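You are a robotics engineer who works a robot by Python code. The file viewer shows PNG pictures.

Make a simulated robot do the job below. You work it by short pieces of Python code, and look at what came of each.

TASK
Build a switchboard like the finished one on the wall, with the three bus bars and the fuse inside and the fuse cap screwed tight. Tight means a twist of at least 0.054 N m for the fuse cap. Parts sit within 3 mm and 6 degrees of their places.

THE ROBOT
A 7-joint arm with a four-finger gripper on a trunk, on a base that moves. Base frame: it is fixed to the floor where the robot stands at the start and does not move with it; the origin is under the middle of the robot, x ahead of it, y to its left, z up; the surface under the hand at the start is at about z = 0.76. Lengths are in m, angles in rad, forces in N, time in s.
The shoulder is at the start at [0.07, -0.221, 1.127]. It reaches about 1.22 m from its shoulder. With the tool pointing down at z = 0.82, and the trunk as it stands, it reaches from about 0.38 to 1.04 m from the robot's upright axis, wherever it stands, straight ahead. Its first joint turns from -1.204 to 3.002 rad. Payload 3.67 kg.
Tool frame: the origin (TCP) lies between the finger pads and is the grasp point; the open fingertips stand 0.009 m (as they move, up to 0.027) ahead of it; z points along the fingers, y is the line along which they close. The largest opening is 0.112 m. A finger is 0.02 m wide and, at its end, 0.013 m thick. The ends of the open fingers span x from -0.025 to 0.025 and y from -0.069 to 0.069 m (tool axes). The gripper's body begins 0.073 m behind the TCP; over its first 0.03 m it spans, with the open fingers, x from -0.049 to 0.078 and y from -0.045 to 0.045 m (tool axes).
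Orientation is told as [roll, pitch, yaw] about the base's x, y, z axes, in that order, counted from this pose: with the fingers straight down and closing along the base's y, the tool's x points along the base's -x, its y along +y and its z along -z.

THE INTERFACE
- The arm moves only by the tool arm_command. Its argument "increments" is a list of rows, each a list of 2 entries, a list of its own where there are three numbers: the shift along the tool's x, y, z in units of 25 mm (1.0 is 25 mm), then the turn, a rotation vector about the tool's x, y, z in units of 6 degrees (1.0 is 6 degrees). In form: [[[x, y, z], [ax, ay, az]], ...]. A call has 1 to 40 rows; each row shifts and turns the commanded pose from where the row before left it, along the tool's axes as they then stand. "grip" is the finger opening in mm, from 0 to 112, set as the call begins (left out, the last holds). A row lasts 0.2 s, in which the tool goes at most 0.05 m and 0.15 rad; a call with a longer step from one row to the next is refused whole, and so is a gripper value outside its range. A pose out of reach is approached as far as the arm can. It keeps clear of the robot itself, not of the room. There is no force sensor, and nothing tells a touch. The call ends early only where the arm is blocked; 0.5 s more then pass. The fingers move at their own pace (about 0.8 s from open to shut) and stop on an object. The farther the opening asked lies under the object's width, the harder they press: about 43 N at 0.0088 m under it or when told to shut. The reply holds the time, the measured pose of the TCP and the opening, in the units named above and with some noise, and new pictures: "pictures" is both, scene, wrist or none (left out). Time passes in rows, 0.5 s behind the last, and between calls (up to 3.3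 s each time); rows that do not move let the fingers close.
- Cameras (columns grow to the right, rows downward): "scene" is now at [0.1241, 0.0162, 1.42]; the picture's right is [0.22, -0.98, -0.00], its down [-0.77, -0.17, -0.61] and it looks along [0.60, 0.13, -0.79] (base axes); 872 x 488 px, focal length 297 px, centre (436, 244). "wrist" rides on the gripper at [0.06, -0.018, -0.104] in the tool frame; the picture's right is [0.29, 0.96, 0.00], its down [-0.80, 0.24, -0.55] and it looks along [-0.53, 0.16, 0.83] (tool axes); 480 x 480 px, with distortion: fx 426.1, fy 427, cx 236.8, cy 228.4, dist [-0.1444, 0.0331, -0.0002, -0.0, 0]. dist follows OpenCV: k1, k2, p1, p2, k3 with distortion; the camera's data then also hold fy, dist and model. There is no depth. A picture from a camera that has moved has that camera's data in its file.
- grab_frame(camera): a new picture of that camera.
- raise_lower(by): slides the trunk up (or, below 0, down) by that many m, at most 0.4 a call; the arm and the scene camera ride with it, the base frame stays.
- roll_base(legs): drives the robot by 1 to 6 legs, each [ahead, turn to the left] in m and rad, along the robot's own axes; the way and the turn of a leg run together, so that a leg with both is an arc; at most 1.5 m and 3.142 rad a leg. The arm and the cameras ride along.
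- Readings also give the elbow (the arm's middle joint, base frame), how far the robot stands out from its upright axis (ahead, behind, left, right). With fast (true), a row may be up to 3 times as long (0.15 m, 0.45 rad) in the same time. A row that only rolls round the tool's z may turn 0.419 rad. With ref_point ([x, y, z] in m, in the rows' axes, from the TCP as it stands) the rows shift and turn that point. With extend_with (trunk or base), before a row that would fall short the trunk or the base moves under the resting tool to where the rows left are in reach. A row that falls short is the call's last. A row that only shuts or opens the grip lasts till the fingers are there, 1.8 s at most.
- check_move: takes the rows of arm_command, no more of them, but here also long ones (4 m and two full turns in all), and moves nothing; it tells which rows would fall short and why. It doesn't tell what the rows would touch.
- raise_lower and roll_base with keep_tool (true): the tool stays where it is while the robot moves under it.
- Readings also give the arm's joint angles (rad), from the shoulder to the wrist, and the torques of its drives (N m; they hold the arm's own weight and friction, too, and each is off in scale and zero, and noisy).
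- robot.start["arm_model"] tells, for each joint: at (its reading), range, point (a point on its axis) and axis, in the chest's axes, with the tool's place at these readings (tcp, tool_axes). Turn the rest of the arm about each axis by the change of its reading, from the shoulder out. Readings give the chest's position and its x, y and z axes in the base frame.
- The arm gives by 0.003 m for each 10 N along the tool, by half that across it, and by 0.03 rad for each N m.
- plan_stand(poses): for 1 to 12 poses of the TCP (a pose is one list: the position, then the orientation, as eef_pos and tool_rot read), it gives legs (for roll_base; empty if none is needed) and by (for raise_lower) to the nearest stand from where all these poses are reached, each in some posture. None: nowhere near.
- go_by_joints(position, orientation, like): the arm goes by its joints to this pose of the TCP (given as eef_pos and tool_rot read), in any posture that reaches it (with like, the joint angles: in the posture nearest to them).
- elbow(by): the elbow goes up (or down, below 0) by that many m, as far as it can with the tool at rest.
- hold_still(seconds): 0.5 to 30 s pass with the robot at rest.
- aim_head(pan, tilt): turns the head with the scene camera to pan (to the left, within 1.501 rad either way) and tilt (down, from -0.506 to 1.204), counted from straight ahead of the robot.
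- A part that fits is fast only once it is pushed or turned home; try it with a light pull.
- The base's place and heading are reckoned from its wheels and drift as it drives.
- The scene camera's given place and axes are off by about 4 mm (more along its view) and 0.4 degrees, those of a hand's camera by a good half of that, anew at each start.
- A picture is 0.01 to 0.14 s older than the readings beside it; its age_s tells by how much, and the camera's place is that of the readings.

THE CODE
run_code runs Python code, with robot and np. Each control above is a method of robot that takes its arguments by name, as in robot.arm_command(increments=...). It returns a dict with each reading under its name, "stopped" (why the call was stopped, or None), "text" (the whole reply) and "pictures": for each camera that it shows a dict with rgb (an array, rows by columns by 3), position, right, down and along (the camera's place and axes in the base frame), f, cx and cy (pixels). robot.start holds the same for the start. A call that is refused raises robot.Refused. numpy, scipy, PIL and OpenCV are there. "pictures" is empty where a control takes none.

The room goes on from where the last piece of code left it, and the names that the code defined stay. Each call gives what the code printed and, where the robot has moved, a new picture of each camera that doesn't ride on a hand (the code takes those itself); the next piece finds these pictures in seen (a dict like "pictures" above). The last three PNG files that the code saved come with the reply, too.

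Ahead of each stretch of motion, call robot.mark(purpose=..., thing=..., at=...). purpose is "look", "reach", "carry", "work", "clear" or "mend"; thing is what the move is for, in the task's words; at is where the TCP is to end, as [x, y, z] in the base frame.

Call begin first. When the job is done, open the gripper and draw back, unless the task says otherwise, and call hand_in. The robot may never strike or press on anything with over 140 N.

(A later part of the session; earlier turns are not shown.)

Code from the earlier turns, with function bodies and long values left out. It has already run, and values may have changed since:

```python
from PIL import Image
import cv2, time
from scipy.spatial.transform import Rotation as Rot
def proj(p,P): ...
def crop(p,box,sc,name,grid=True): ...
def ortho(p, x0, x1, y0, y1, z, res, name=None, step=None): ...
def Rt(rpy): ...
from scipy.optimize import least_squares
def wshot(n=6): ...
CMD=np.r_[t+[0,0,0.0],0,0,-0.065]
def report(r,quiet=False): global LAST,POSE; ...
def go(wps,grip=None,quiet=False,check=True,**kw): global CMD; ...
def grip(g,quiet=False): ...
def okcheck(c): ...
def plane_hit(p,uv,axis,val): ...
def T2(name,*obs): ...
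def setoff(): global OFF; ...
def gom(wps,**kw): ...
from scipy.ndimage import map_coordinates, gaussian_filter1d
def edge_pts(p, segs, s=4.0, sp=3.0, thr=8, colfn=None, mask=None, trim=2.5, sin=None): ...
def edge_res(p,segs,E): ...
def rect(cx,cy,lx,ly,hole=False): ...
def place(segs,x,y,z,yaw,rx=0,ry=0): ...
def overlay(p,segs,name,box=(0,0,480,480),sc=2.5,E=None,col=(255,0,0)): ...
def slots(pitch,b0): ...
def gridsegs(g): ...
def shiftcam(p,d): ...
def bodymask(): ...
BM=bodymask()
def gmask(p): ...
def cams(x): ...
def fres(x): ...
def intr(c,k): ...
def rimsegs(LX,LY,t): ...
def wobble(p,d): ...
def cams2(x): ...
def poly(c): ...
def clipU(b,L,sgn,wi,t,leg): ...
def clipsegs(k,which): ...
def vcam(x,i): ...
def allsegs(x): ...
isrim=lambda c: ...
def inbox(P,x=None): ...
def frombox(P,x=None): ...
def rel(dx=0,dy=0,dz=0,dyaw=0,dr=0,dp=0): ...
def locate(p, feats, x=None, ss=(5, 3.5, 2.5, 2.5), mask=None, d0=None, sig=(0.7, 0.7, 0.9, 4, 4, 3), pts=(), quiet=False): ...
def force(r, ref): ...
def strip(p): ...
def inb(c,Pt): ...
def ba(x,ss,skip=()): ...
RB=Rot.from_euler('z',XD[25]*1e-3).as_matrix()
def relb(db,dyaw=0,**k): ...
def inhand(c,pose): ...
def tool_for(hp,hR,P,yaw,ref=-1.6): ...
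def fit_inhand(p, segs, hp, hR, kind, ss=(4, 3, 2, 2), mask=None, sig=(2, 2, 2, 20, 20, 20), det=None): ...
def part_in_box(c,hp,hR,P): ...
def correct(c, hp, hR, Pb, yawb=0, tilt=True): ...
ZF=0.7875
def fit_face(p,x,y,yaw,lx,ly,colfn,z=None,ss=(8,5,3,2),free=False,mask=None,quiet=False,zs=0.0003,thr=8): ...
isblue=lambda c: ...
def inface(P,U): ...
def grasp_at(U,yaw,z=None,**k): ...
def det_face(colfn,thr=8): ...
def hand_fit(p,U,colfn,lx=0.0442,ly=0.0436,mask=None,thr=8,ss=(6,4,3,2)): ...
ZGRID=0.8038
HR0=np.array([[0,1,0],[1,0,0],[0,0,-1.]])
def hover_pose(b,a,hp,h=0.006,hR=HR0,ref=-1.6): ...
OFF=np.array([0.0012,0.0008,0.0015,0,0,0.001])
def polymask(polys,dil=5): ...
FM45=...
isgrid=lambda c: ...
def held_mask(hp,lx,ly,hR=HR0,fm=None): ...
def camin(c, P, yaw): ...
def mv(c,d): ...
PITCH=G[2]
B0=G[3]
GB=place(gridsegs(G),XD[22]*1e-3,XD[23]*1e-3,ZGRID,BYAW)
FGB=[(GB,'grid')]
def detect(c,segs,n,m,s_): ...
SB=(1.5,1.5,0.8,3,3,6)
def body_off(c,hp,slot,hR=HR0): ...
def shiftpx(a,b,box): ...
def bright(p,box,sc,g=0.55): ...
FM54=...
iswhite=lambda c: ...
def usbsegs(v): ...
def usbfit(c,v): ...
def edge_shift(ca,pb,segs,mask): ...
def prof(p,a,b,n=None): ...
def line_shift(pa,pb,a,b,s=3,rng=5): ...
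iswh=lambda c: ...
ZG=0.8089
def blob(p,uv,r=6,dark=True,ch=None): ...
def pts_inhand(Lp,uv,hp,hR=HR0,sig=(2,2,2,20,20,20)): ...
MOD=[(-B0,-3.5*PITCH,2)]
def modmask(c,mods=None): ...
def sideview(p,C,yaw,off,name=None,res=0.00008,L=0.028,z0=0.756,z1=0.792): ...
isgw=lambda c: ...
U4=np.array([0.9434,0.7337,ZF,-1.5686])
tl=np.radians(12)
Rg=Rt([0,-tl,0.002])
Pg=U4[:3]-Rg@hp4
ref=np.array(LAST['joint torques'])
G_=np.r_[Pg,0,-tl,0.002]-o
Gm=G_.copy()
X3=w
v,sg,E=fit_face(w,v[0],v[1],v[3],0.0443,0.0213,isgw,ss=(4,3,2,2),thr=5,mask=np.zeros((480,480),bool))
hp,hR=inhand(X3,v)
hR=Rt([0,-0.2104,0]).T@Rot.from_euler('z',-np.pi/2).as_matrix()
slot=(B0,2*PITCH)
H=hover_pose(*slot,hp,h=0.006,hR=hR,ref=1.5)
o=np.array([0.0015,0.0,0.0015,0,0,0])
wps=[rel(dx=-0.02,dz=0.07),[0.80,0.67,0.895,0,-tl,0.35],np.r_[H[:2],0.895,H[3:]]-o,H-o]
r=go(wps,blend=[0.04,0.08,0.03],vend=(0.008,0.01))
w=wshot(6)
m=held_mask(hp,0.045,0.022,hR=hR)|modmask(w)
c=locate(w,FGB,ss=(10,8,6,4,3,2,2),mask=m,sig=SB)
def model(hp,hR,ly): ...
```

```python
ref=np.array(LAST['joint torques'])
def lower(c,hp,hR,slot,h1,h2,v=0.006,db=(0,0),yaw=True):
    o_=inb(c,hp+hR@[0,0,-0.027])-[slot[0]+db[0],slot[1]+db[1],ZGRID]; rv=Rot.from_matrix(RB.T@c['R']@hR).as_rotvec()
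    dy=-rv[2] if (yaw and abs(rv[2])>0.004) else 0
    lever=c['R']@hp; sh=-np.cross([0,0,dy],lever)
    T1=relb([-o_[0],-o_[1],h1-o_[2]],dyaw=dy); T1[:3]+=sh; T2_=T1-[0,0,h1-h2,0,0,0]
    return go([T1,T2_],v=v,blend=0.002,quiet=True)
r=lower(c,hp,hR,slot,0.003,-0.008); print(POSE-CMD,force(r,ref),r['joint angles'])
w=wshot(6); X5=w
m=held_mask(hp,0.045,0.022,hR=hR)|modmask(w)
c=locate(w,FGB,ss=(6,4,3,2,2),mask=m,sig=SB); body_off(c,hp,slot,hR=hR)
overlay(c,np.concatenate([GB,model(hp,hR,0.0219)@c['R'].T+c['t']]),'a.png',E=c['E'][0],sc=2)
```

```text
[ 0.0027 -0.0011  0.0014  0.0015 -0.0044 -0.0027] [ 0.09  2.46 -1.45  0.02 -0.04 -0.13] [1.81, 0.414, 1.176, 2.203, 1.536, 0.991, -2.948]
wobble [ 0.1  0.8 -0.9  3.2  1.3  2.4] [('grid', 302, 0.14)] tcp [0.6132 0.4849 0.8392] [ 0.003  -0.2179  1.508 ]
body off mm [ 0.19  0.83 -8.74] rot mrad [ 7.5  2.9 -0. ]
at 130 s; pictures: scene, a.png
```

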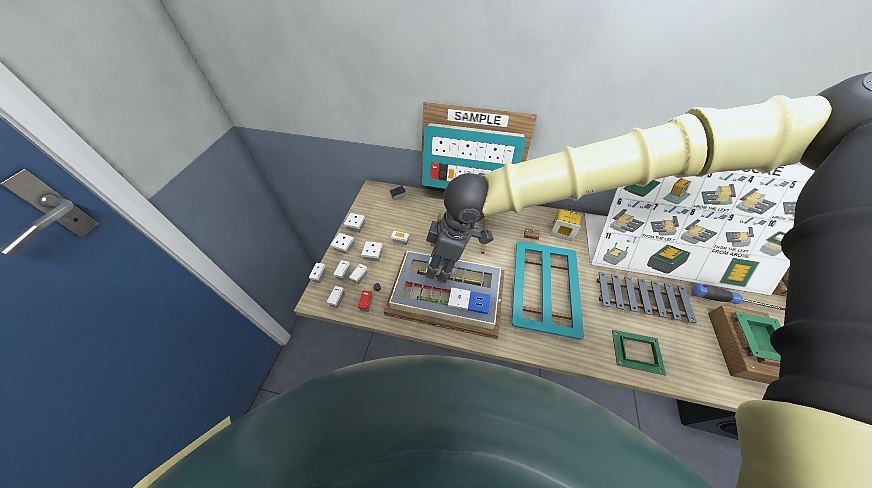

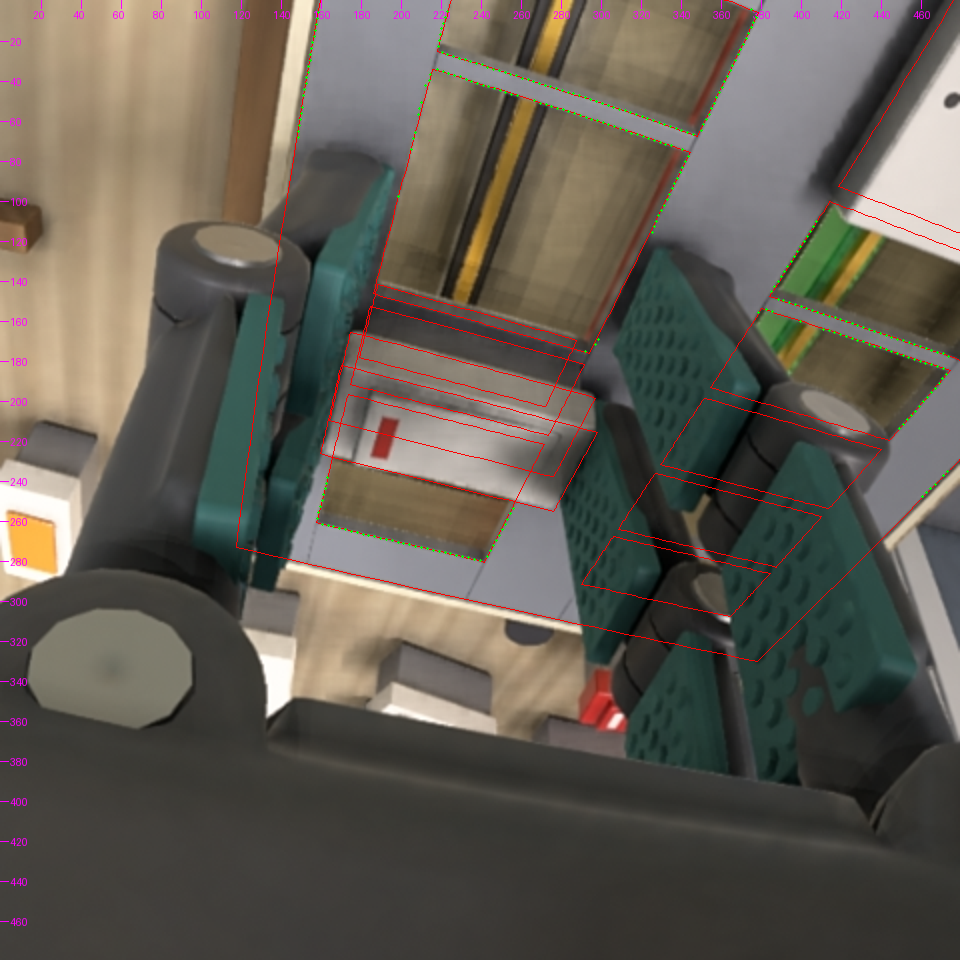

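```python
r=grip(51,quiet=True)
robot.mark(purpose='work',thing='switch',at=list(frombox([slot[0],slot[1],ZGRID+0.0092+0.0288])))
d=c['t']-CMD[:3]; print(d)
Pp=frombox([slot[0],slot[1],ZGRID+0.0092+0.0288+0.005])-d
r=go([np.r_[CMD[:2]*0.6+Pp[:2]*0.4,Pp[2],0,CMD[4]*0.6,CMD[5]],np.r_[Pp,0,0,CMD[5]-0.01]],blend=0.01)
w=wshot(6); X6=w
MOD.append((slot[0],slot[1],1))
c=locate(w,FGB,ss=(8,6,4,3,2,2),mask=FM45|FM54|modmask(w),sig=SB); print(inb(c,[0,0,0.0288])-[slot[0],slot[1],ZGRID+0.0092])
def seated(slot,n): return frombox(rect(slot[0],slot[1],0.045,n*PITCH-0.0006)+[0,0,ZGRID+0.0092])
overlay(c,seated(slot,1),'a.png',sc=2)
```

```text
[0.0025 0.0003 0.0007]
t 131.5 stop None pose [ 0.6143  0.5054  0.847  -0.001  -0.0005  1.5011] err mm/mrad [ 2.7 -0.4  0.9 -1.  -0.5  2.5] open 0.0514 
   q [1.866, 0.257, 1.171, 2.117, 1.662, 1.15, -2.923] tq [39.38, 2.8, 11.61, -2.56, 0.04, -0.01, 0.35] elb [0.6427, 0.0631, 1.2607] chest z 1.1257
wobble [ 0.  -0.9 -0.1  8.6  1.9 -1.7] [('grid', 364, 0.16)] tcp [0.6139 0.5065 0.8469] [ 0.0016 -0.0089  1.4994]
[-0.0002  0.0006  0.0051]
at 132 s; pictures: scene, a.png
```

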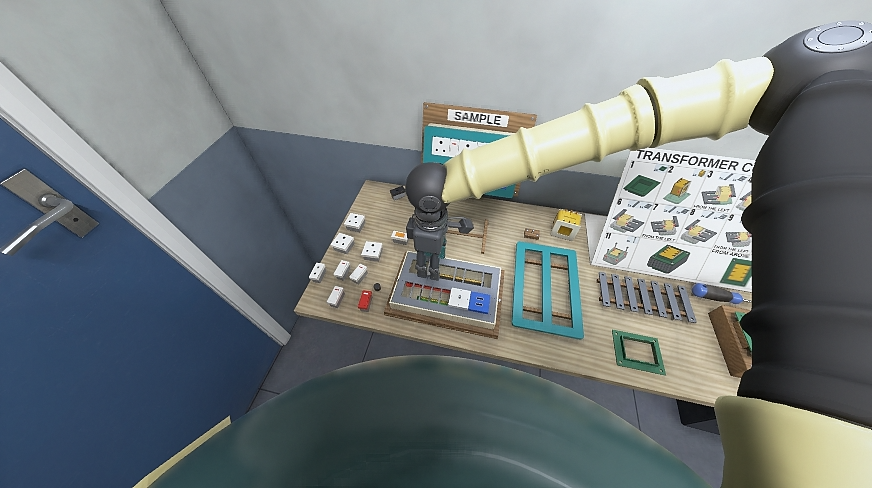

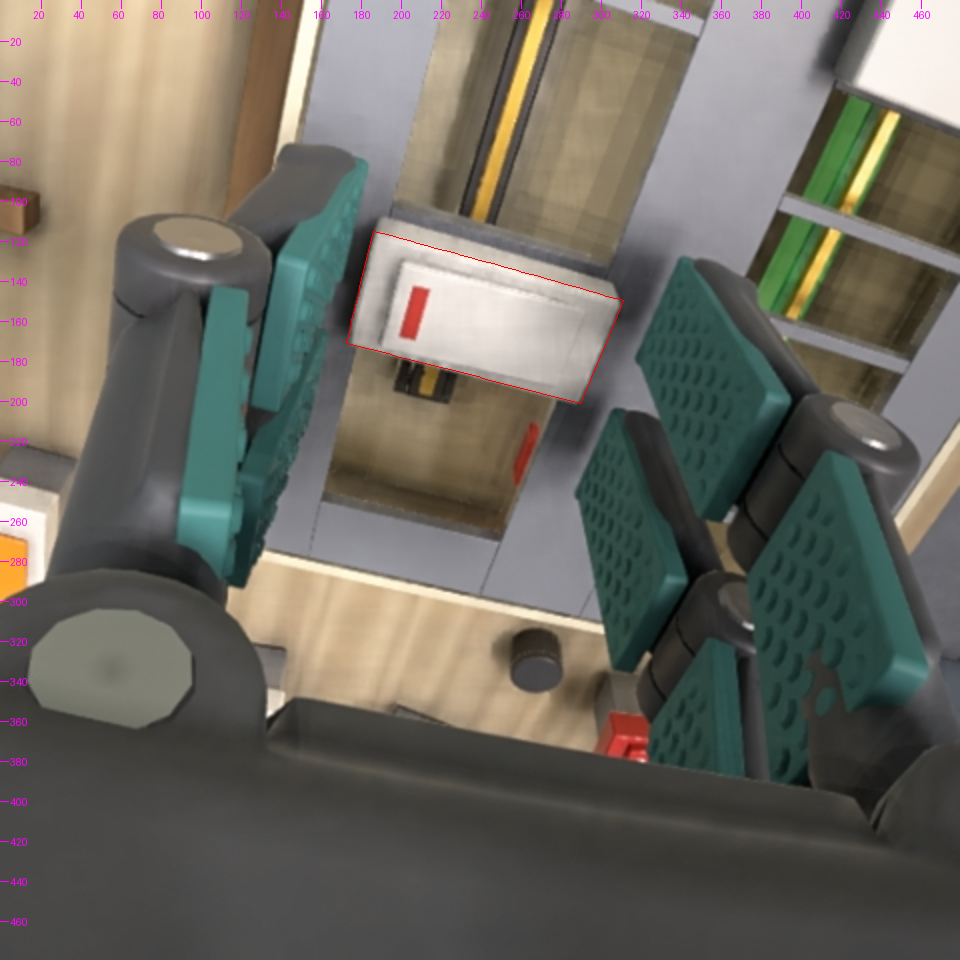

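```python
r=grip(36.5,quiet=True); ref=np.array(LAST['joint torques'])
r=go(relb([0.0002,-0.0003,-0.0165]),v=0.009); print(force(r,ref))
w=wshot(4); X7=w; crop(w,(0,0,480,480),2,'a.png')
```

```text
t 132.9 stop None pose [ 0.6136  0.5058  0.8422 -0.0038 -0.0027  1.5002] err mm/mrad [ 1.8  0.3 12.6 -3.8 -2.7  1.6] open 0.0366 
   q [1.85, 0.257, 1.169, 2.114, 1.641, 1.15, -2.918] tq [27.17, 1.16, -1.27, -2.26, -0.45, 0.43, 0.37] elb [0.6454, 0.0642, 1.2556] chest z 1.1278
[-1.9   0.54 29.07  0.15  0.07 -0.03]
at 133 s; pictures: scene, a.png
```

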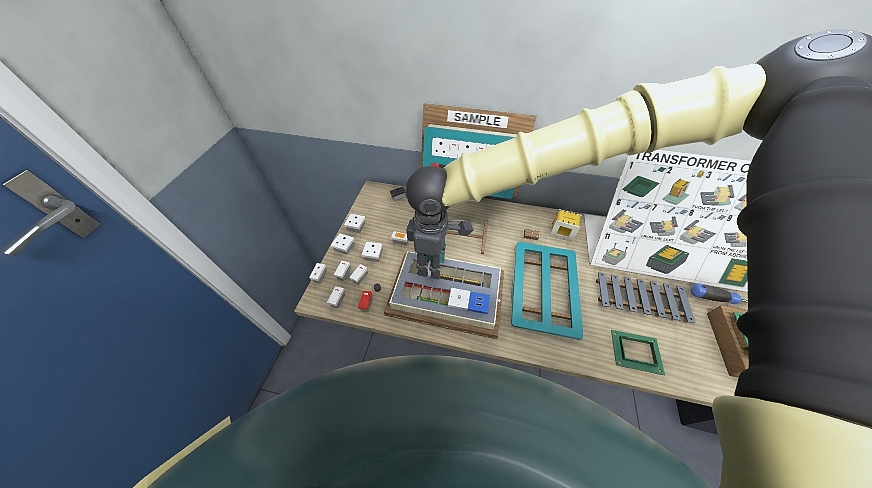

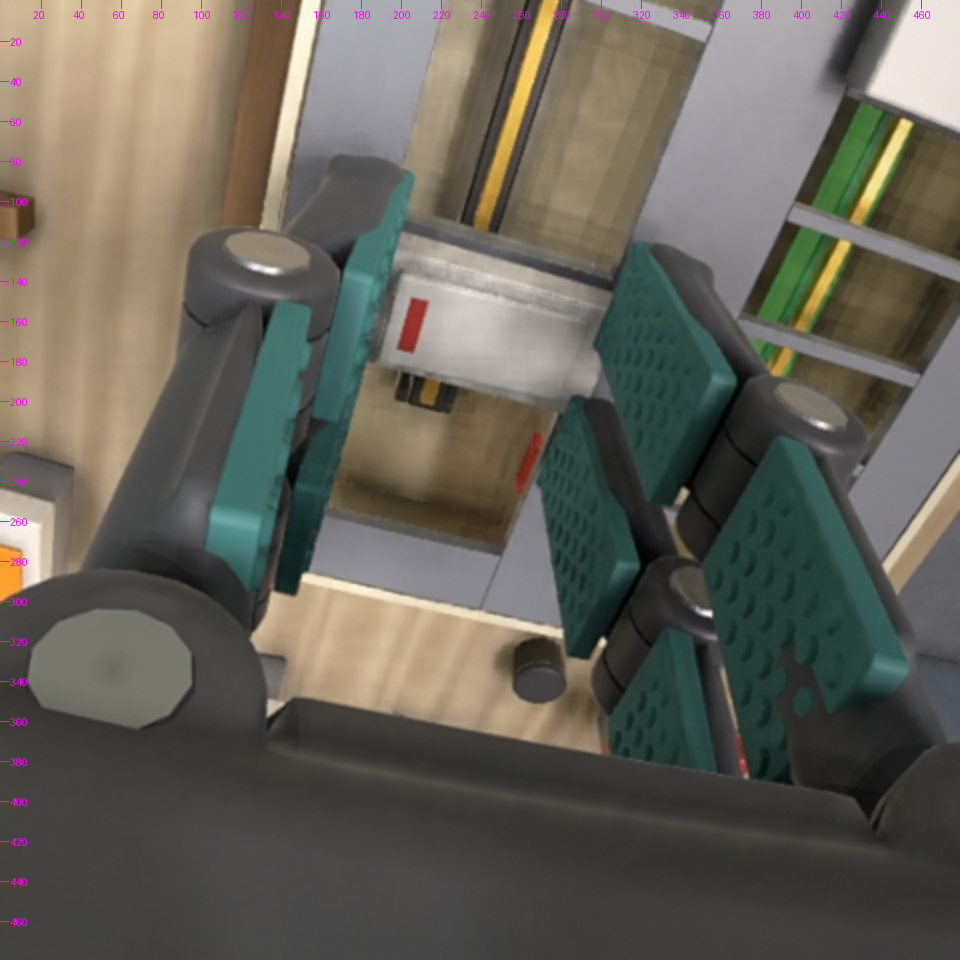

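```python
PARTS=dict(A=[0.752,0.753,-6,2],B=[0.676,0.762,-12,2],C=[0.664,0.676,0,2],s1=[0.594,0.733,-5,1],s2=[0.589,0.688,-17,1],s3=[0.521,0.720,-3,1],red=[0.521,0.648,3,1],two=[0.577,0.791,0,1],lamp=[0.720,0.612,85,1],hold=[0.8965,0.661,38+90-180,1])
def pick_pose(U,hx,z):
    yw=U[3]-np.pi/2; return np.r_[np.array([U[0],U[1],0])-Rt([0,0,yw])@[hx,0,0]+[0,0,z],0,0,yw]
def U_of(k): p_=PARTS[k]; return np.array([p_[0],p_[1],ZF,np.radians(p_[2])])
O0=np.array([0.002,0.0005,0.0015,0,0,0])
robot.mark(purpose='clear',thing='switch',at=list(POSE[:3]+[0,0,0.02]))
go(rel(dz=0.032),quiet=True)
U=U_of('s1'); hx=-0.0145
robot.mark(purpose='reach',thing='switch',at=list(pick_pose(U,hx,ZG)[:3]))
Hh=pick_pose(U,hx,0.845)-O0
r=go([np.r_[CMD[0],CMD[1]+0.04,0.885,0,0,CMD[5]-0.55],np.r_[Hh[0],Hh[1]-0.02,0.88,0,0,Hh[5]+0.35],Hh],blend=[0.1,0.08],grip=53,w=0.148)
w=wshot(6); Y1=w
v,sg,E=fit_face(w,U[0],U[1],U[3],0.0443,0.0213,iswh,ss=(10,6,4,3,2),thr=6)
overlay(w,sg,'a.png',E=E,sc=2)
ortho(w,0.50,0.72,0.64,0.84,ZF,0.0002,'b.png')
```

```text
t 139.4 stop None pose [ 0.5964  0.7464  0.8452  0.0022  0.0033 -1.6582] err mm/mrad [ 3.2 -0.6  1.7  2.2  3.3 -0.2] open 0.0531 
   q [2.063, -0.297, 1.08, 1.726, 2.039, 0.925, 0.197] tq [36.1, 14.93, 9.07, -7.32, -0.08, 0.06, 0.28] elb [0.6072, 0.3499, 1.3424] chest z 1.1277
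face [ 593.8  732.7  786.6 -123.5   44.3   18.2] [33 12 27 10] 0.18
at 139 s; pictures: scene, a.png, b.png
```

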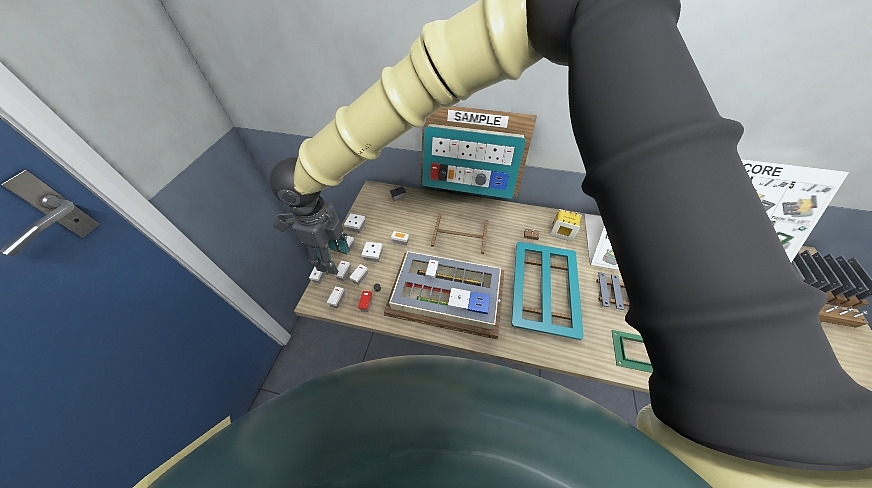

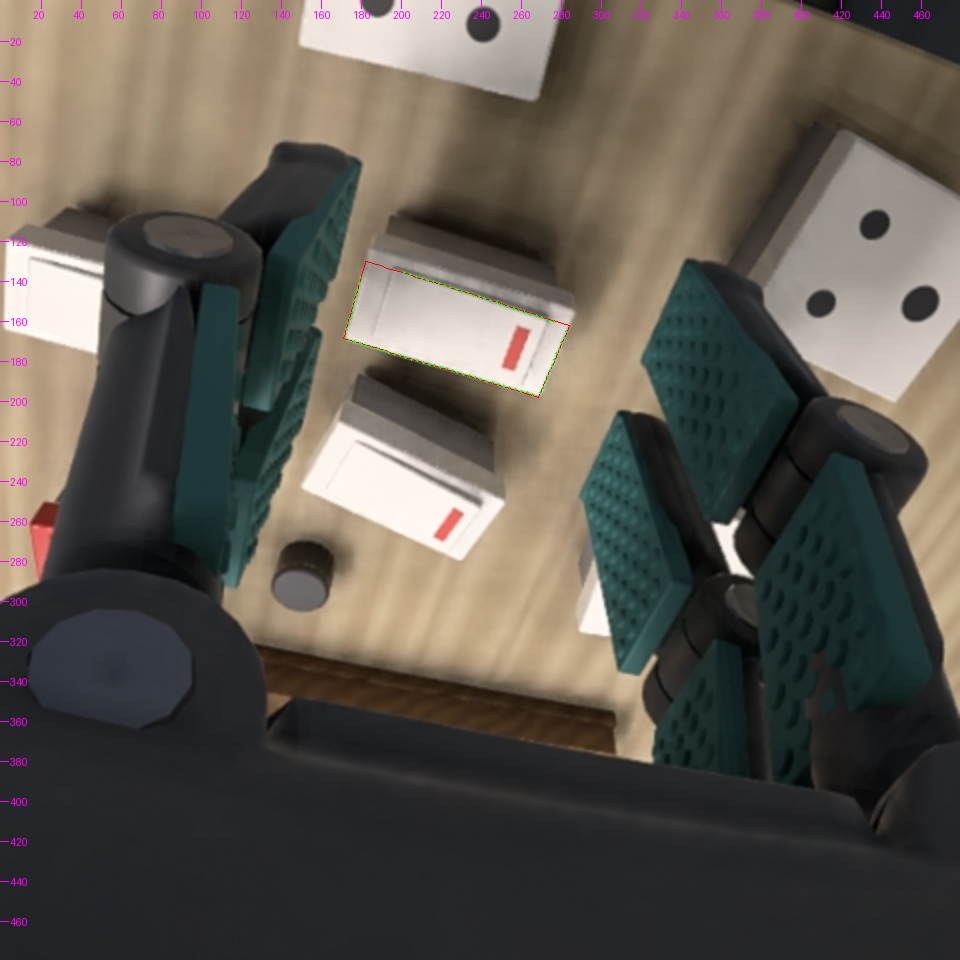

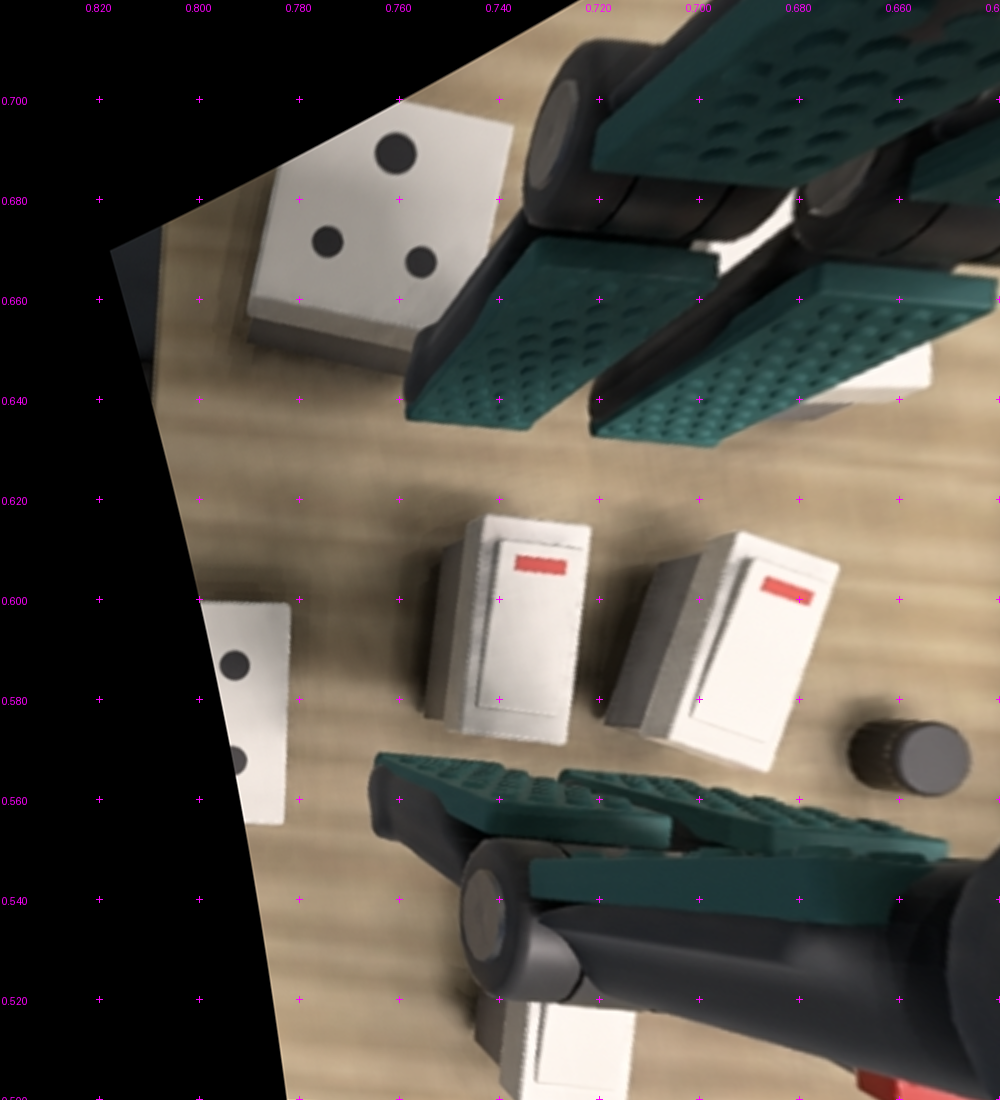

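```python
def outline(n):
    hw=(n*PITCH-0.0003)/2; L_=0.02235
    # part frame: x up, y left; camera on the +y side. face on the left of each segment
    return np.array([[[-L_+.001,-hw+.0005,0],[L_-.001,-hw+.0005,0]],[[L_,-hw+.001,0],[L_,hw-.001,0]],[[-L_,hw-.001,0],[-L_,-hw+.001,0]]])
def fit_mod(p,U,n,colfn,ss=(8,5,3,2),mask=None,thr=6,z=0.787,flip=False,quiet=False):
    m=gmask(p) if mask is None else mask; v=np.array([U[0],U[1],U[3]])*1e3; v0=v.copy(); O_=outline(n)
    sgs=lambda v:place(O_,v[0]*1e-3,v[1]*1e-3,z,v[2]*1e-3+(np.pi if flip else 0))
    for s_ in ss:
        sg=sgs(v); E=edge_pts(p,sg[:,::-1],s=s_,sin=s_,colfn=None,mask=m,thr=thr) if colfn is None else outer_pts(p,sg,s_,colfn,m,thr)
        if colfn is None: E[:,1]=1-E[:,1]
        v=least_squares(lambda v:np.r_[edge_res(p,sgs(v),E)/0.5,(v-v0)/[20,20,500]],v,loss='soft_l1').x
    rs=edge_res(p,sgs(v),E)
    if not quiet: print('mod',v.round(1),np.bincount(E[:,0].astype(int),minlength=3),[round(float(np.median(rs[E[:,0]==k])),2) for k in np.unique(E[:,0])])
    return np.array([v[0]*1e-3,v[1]*1e-3,z,v[2]*1e-3]),sgs(v),E
def outer_pts(p,sg,s_,colfn,m,thr):
    # outermost strong edge that has the part's colour just inside it
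    img=p['rgb'].astype(float); out=[]; ts=np.arange(-s_-2,s_+2.01,0.25)
    for k,(A_,B_) in enumerate(sg):
        a,b=proj(p,[A_,B_]); N=max(2,int(np.linalg.norm(b-a)/2.5)); d=(B_-A_)/np.linalg.norm(B_-A_)
        for u in np.linspace(0.04,0.96,N):
            X=A_+u*(B_-A_); x,x2,xo=proj(p,[X,X+d*1e-4,X+np.cross(d,[0,0,1])*1e-4]); t=(x2-x)/np.linalg.norm(x2-x); n=np.array([t[1],-t[0]])
            if n@(xo-x)<0: n=-n
            if x.min()<s_+4 or x.max()>475-s_ or (m is not None and m[int(round(x[1])),int(round(x[0]))]): continue
            pr=0
            for o_ in(-1,0,1):
                q=x+ts[:,None]*n+o_*t; pr=pr+np.stack([map_coordinates(img[...,c],[q[:,1],q[:,0]],order=1) for c in range(3)],1)/3
            g=np.linalg.norm(gaussian_filter1d(pr,2,axis=0,order=1,mode='nearest'),axis=1)*4
            pk=[i for i in range(7,len(g)-7) if g[i]>=g[i-1] and g[i]>g[i+1] and g[i]>max(thr,0.35*g.max()) and colfn(pr[i-7]) and not colfn(pr[i+7])]
            if not pk: continue
            i=max(pk,key=lambda i:g[i]); dd=0.5*(g[i-1]-g[i+1])/(g[i-1]-2*g[i]+g[i+1]); out.append((k,u,*(x+(ts[i]+dd*0.25)*n),*n))
    return np.array(out).reshape(-1,6)
isw=lambda c:c.min()>85 and c.max()-c.min()<0.14*c.max()
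U,sg,E=fit_mod(Y1,v,1,isw); overlay(Y1,sg,'a.png',E=E,box=(140,90,310,290),sc=5)
def upd(k,U): PARTS[k][:3]=[U[0],U[1],np.degrees(U[3])]
upd('s1',U)
U2,_,_=fit_mod(Y1,[0.590,0.689,0,-0.33],1,isw); upd('s2',U2)
PARTS['two'][:3]=[0.5775,0.7928,-1.3]; PARTS['B'][:3]=[0.6755,0.7638,-11]
def poly(k):
    p_=PARTS[k]; return place(rect(0,0,0.045,p_[3]*PITCH),p_[0],p_[1],0,np.radians(p_[2]))[:,0,:2]
def pdist(P,Q):
    def d1(P,Q): return min(-cv2.pointPolygonTest((Q*1e3).astype(np.float32),(float(x),float(y)),True) for a,b in zip(P,np.roll(P,-1,0)) for x,y in np.linspace(a,b,20)*1e3)
    return min(d1(P,Q),d1(Q,P))
def clear_of(k,hx,op=0.053,U=None):
    U=U_of(k) if U is None else U; T=pick_pose(U,hx,0); Rr=Rt(T[3:]); out={}
    for s in(-1,1):
        F=(np.array([[-.026,s*op/2,0],[.026,s*op/2,0],[.026,s*(op/2+.015),0],[-.026,s*(op/2+.015),0]])@Rr.T+T[:3])[:,:2]
        for j in PARTS:
            if j!=k:
                d=pdist(F,poly(j))
                if d<12: out[(s,j)]=round(d,1)
    return out
for k in ['s1','s2','s3','red','two','C','B','A']:
    print(k,[(hx,clear_of(k,hx)) for hx in ((-0.0145,0.0145) if PARTS[k][3]==1 else (-0.004,0.004))])
```

```text
mod [ 594.   734.4 -117.1] [39 17 18] [0.01, 0.7, 0.5]
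mod [ 589.6  688.7 -333.3] [34 14 14] [-0.0, 0.62, 0.43]
s1 [(-0.0145, {(-1, 's3'): 7.5, (-1, 'two'): 2.5, (1, 'B'): 11.9}), (0.0145, {(-1, 's2'): 5.5, (-1, 's3'): 6.2, (1, 'C'): 9.8, (1, 's2'): 1.1})]
s2 [(-0.0145, {(-1, 's1'): -6.3, (-1, 's3'): 8.9, (1, 'C'): 4.3}), (0.0145, {(-1, 's3'): 8.9, (-1, 'red'): 1.5, (1, 'C'): 8.9})]
s3 [(-0.0145, {(1, 's1'): 7.5, (1, 's2'): 9.5}), (0.0145, {(1, 's1'): 7.5, (1, 's2'): 3.9})]
red [(-0.0145, {(1, 's2'): 4.1}), (0.0145, {})]
two [(-0.0145, {}), (0.0145, {(1, 's1'): 7.0})]
C [(-0.004, {(-1, 's2'): 7.9}), (0.004, {(-1, 's2'): 7.9, (1, 'lamp'): 11.8})]
B [(-0.004, {(1, 'A'): 11.3}), (0.004, {(-1, 's1'): 11.4, (1, 'A'): 11.5})]
A [(-0.004, {(-1, 'B'): 11.3}), (0.004, {(-1, 'B'): 11.4})]
at 139 s; pictures: a.png
```

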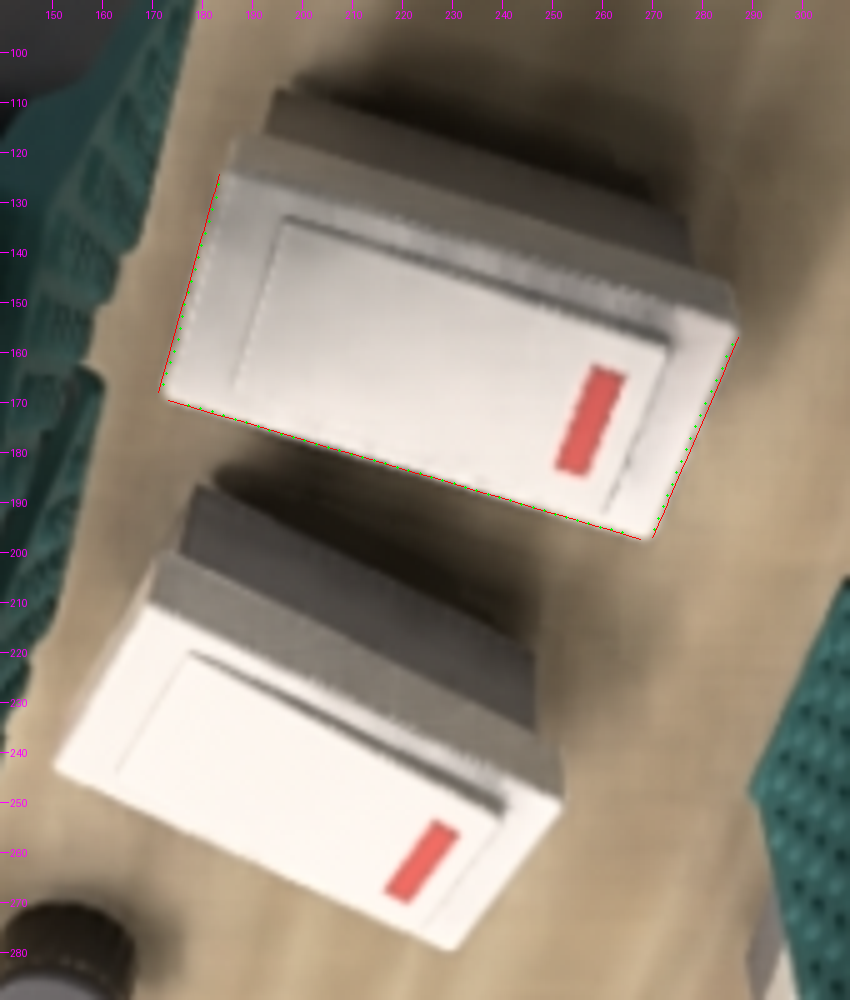

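```python
def outline(n):
    hw=(n*PITCH-0.0003)/2; L_=0.0221
    return np.array([[[-L_+.001,-hw+.0005,0],[L_-.001,-hw+.0005,0]],[[L_,-hw+.001,0],[L_,hw-.001,0]],[[-L_,hw-.001,0],[-L_,-hw+.001,0]]])
def take(U,hx,n,colfn,zg=0.8084,flip=False):
    setoff(); o=OFF.copy(); o[3:5]=0; o[2]=0.0015
    T=pick_pose(U,hx,zg)-o; T[5]=CMD[5]+((T[5]-CMD[5]+np.pi)%(2*np.pi)-np.pi); Tm=T.copy(); Tm[2]+=0.02
    go([Tm,T],blend=0.01,vend=(0.012,0.01),quiet=True); r=grip(0,quiet=True)
    w=wshot(6); V,sg,E=fit_mod(w,U,n,colfn,ss=(5,3,2),mask=BM,flip=flip)
    hp,hR=inhand(w,V); print('open',r['opening'],'pose',POSE,'hp',(hp*1e3).round(2),'rot',(Rot.from_matrix(HR0.T@hR).as_rotvec()*1e3).round(1))
    overlay(w,np.concatenate([sg,model(hp,hR,n*PITCH-0.0003)[4:]@w['R'].T+w['t']]),'a.png',E=E,box=(100,50,400,300),sc=3.5)
    return w,hp,hR
Y2,hp,hR=take(U,-0.0148,1,isw)
```

```text
mod [ 593.6  733.5 -113.2] [45 19 19] [0.02, -0.03, 0.01]
open 0.0443 pose [ 0.5953  0.7494  0.81   -0.0003  0.0005 -1.686 ] hp [-15.99   0.22  22.96] rot [-0.5 -0.3  2. ]
at 142 s; pictures: scene, a.png
```

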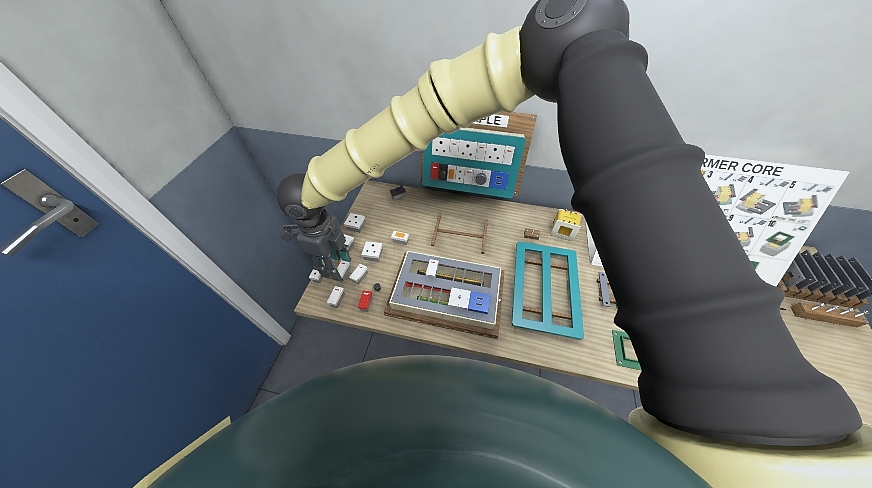

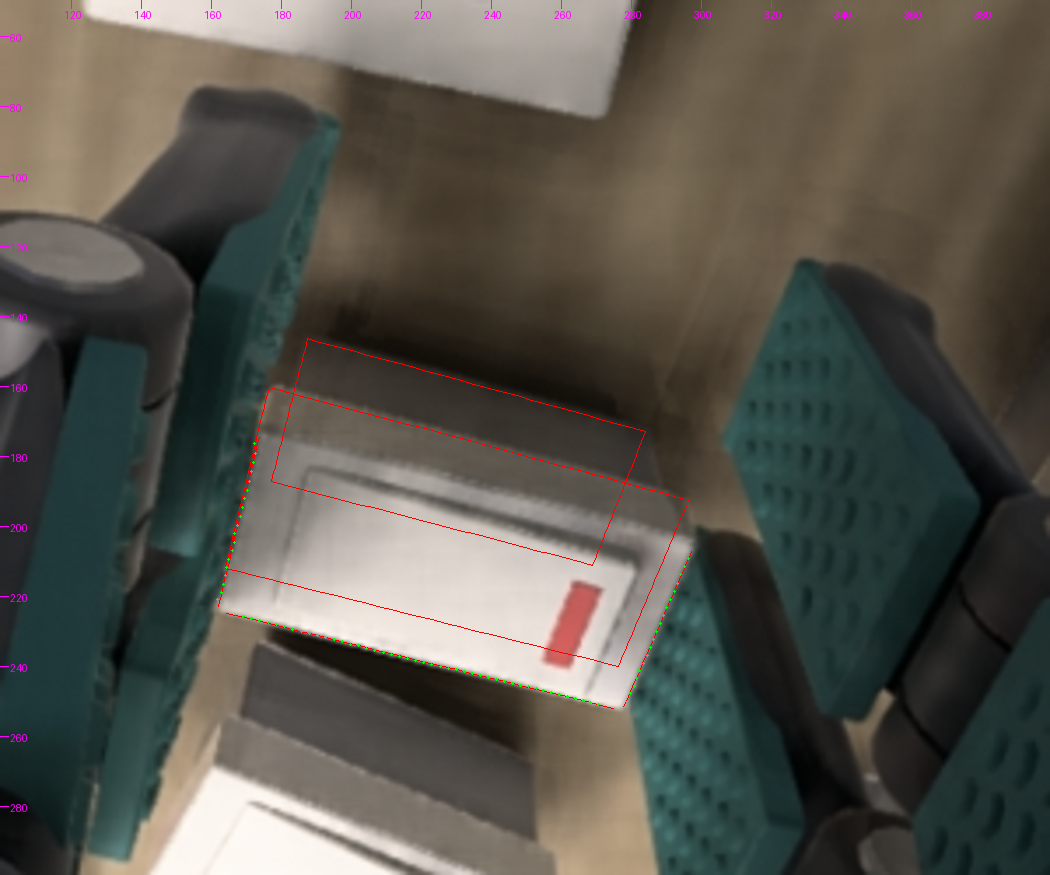

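```python
def grid_locate(w,hp,hR,n,ss=(8,6,4,3,2,2)):
    m=held_mask(hp,0.045,n*PITCH,hR=hR)|modmask(w)
    return locate(w,FGB,ss=ss,mask=m,sig=SB)
def show(c,hp,hR,n,name='a.png'): overlay(c,np.concatenate([GB,model(hp,hR,n*PITCH-0.0003)@c['R'].T+c['t']]),name,E=c['E'][0],sc=2)
OH=np.array([0.002,-0.0003,0.0014,0,0,0])
def carry(thing,slot,hp,hR,n,h=0.012,zt=0.888,via=None):
    H=hover_pose(*slot,hp,h=h,hR=hR,ref=-1.6)-OH
    robot.mark(purpose='carry',thing=thing,at=list(hover_pose(*slot,hp,h=-0.018,hR=hR)[:3]))
    wps=[np.r_[CMD[:2],zt,CMD[3:]]]+([] if via is None else via)+[np.r_[H[:2],zt,H[3:]],H]
    r=go(wps,blend=[0.04]+[0.08]*(len(wps)-3)+[0.025],vend=(0.008,0.01),quiet=True); print('err',((POSE-CMD)*1e3).round(1),'open',r['opening'])
    w=wshot(6); c=grid_locate(w,hp,hR,n); body_off(c,hp,slot,hR=hR); show(c,hp,hR,n); return c
hR=HR0; slot=(-B0,0.)
c=carry('switch',slot,hp,hR,1)
```

```text
err [ 1.6  0.   1.7 -3.4  0.4 -1.1] open 0.0443
wobble [-0.8  1.1 -1.2 -2.5 -4.   0.7] [('grid', 239, 0.16)] tcp [0.5461 0.482  0.8648] [ 0.0007 -0.0018 -1.6334]
body off mm [-0.05  0.54 11.04] rot mrad [-1.8 -0.7 -0.4]
at 144 s; pictures: scene, a.png
```

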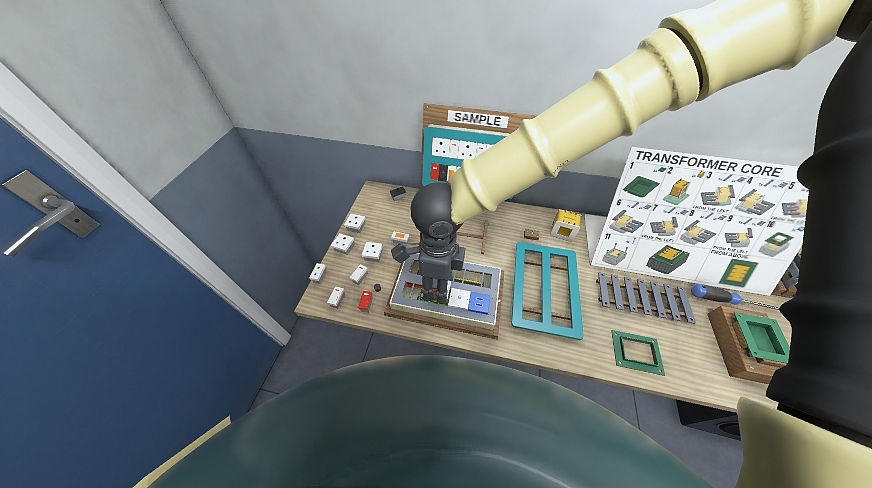

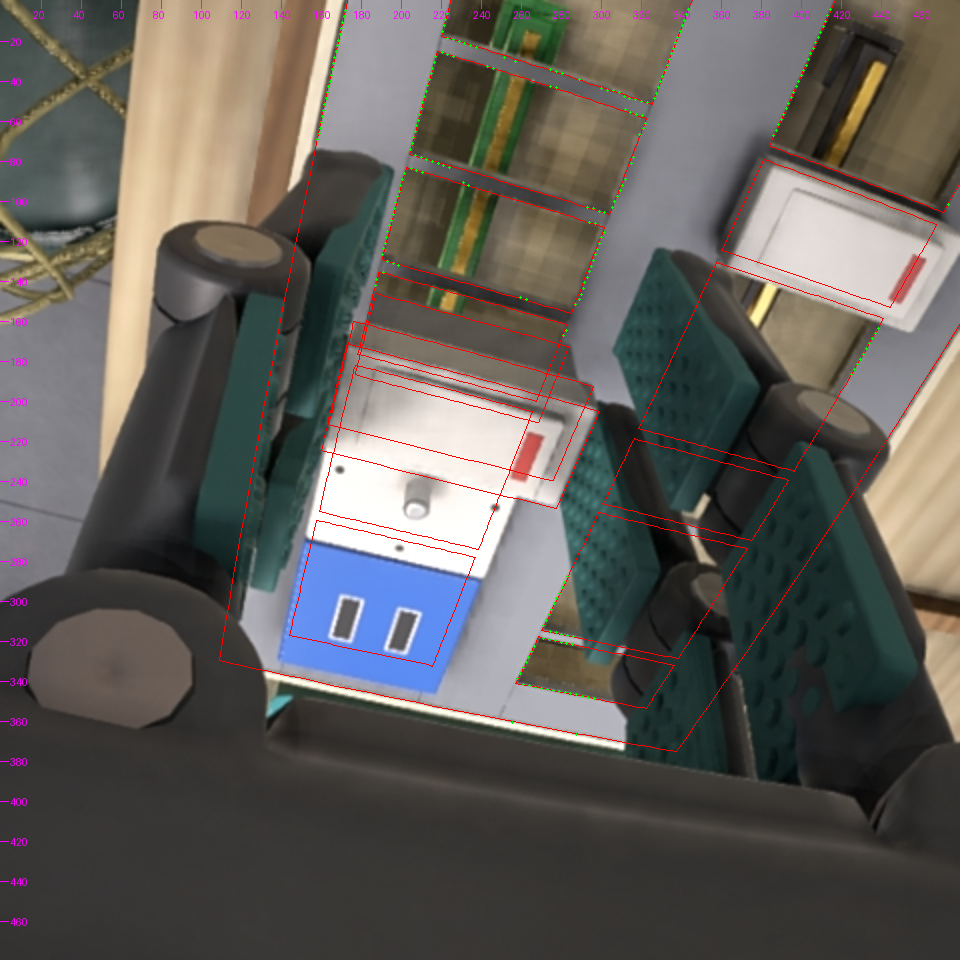

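```python
def ease(c,hp,hR,slot,n,db=(0,0.0002),h2=-0.011):
    global ref
    ref=np.array(LAST['joint torques']); e0=POSE-CMD
    r=lower(c,hp,hR,slot,0.005,h2,v=0.007,db=db); F=force(r,ref); print('derr',((POSE-CMD-e0)*1e3).round(1),'F',F)
    w=wshot(6); c=grid_locate(w,hp,hR,n,ss=(6,4,3,2,2)); o_,rv=body_off(c,hp,slot,hR=hR); show(c,hp,hR,n); return c,o_,F
c,o_,F=ease(c,hp,hR,slot,1); Y3=c
```

```text
derr [ 1.6 -0.2  0.   2.  -2.8  0.6] F [ 0.02 -1.82  1.18 -0.02 -0.02  0.01]
wobble [-1.5 -0.  -0.6 -1.2 -0.6  1. ] [('grid', 199, 0.2)] tcp [0.5463 0.4807 0.8434] [-0.0008 -0.0036 -1.6326]
body off mm [  0.17  -0.83 -10.31] rot mrad [-3.6  0.8  0.4]
at 146 s; pictures: scene, a.png
```

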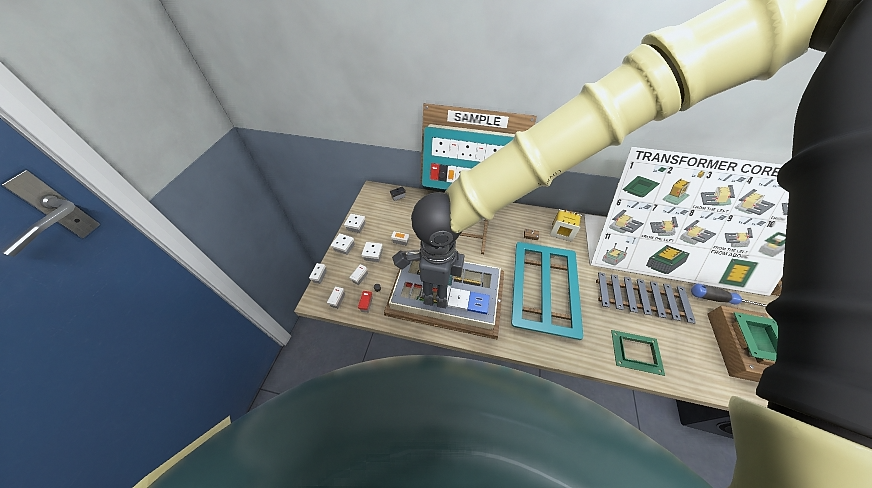

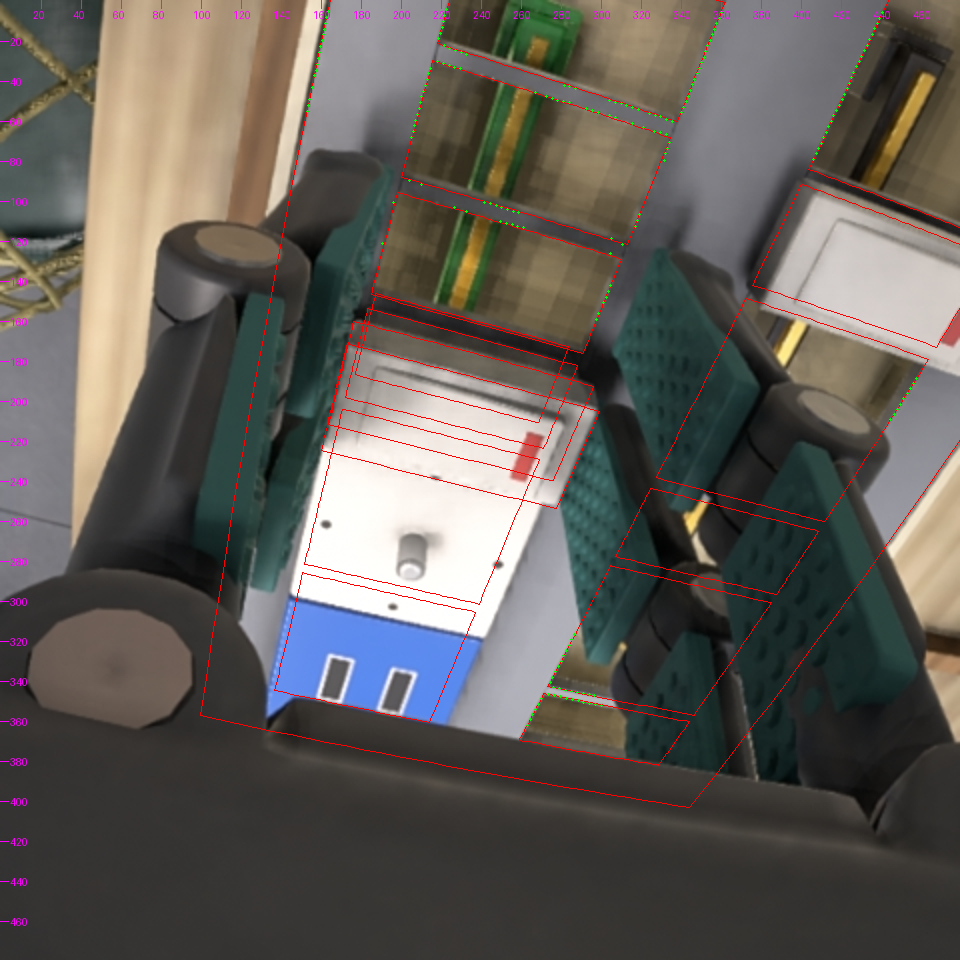

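```python
robot.mark(purpose='work',thing='switch',at=list(hover_pose(*slot,hp,h=-0.0178,hR=hR)[:3]))
e0=POSE-CMD; rem=0.0178+o_[2]
r=go(relb([0,0.0004,-rem-0.009]),v=0.008,quiet=True); print('derr',((POSE-CMD-e0)*1e3).round(1),'F',force(r,ref),POSE)
w=wshot(6); c=grid_locate(w,hp,hR,1,ss=(6,4,3,2,2)); body_off(c,hp,slot,hR=hR); Y4=c
show(c,hp,hR,1)
```

```text
derr [-1.3 -0.4  8.5  1.8 -0.3  0.3] F [ 0.89 -6.32 22.12  0.03  0.07  0.03] [ 0.5463  0.4809  0.8361  0.0003 -0.0027 -1.6332]
wobble [-0.6 -0.2 -1.3 -0.9 -2.9 -0.2] [('grid', 230, 0.19)] tcp [0.5464 0.4806 0.8347] [ 0.0032 -0.0034 -1.6335]
body off mm [  0.43  -0.93 -18.96] rot mrad [-3.4 -3.2 -0.4]
at 146 s; pictures: scene, a.png
```

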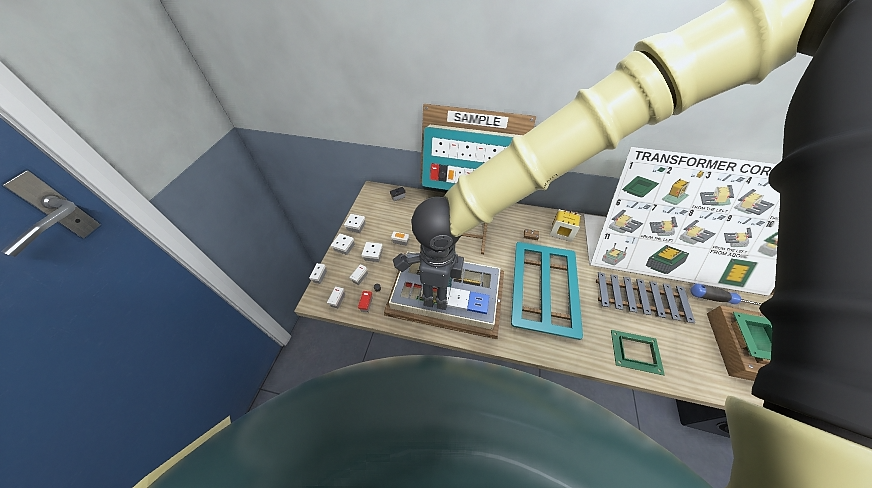

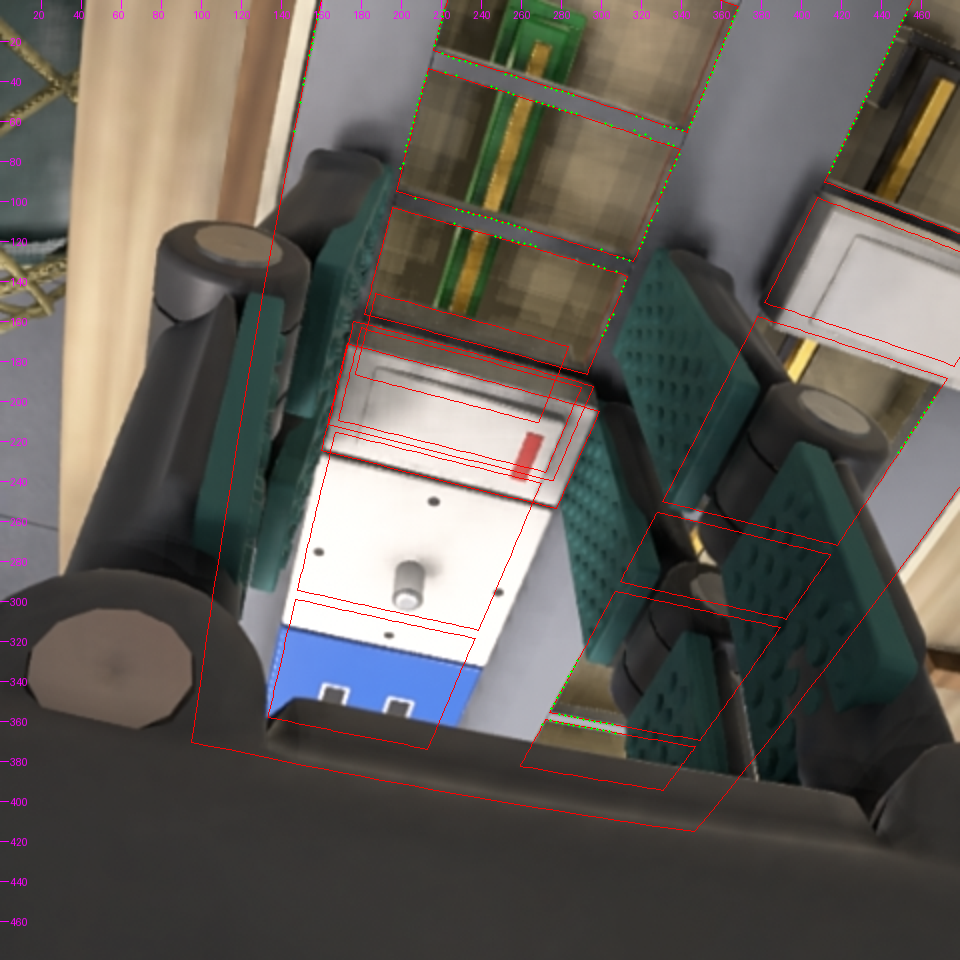

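```python
r=go(rel(dz=0.0085+0.0035),v=0.008,quiet=True); print('derr',((POSE-CMD-e0)*1e3).round(1),'F',force(r,ref),POSE)
Y5=wshot(6)
m=held_mask(hp,0.045,PITCH,hR=hR)|modmask(Y4)
print(edge_shift(Y4,Y5,GB,m))
def anag(a,b,name,sc=2):
    g=lambda p:cv2.resize(cv2.cvtColor(p['rgb'],cv2.COLOR_RGB2GRAY),None,fx=sc,fy=sc,interpolation=cv2.INTER_CUBIC)
    Image.fromarray(np.dstack([g(a),g(b),g(b)])).save(name)
anag(Y4,Y5,'a.png',2.4)
```

```text
derr [-1.4  0.7 -1.4  1.8  1.5 -1.4] F [ 1.75 -2.35 -1.93  0.1  -0.06  0.  ] [ 0.5463  0.4821  0.8382  0.0004 -0.0009 -1.6349]
{33: -1.81, 34: -1.59, 35: -1.88, 37: -1.63, 38: -3.3, 39: -1.91, 41: -1.51}
at 147 s; pictures: scene, a.png
```

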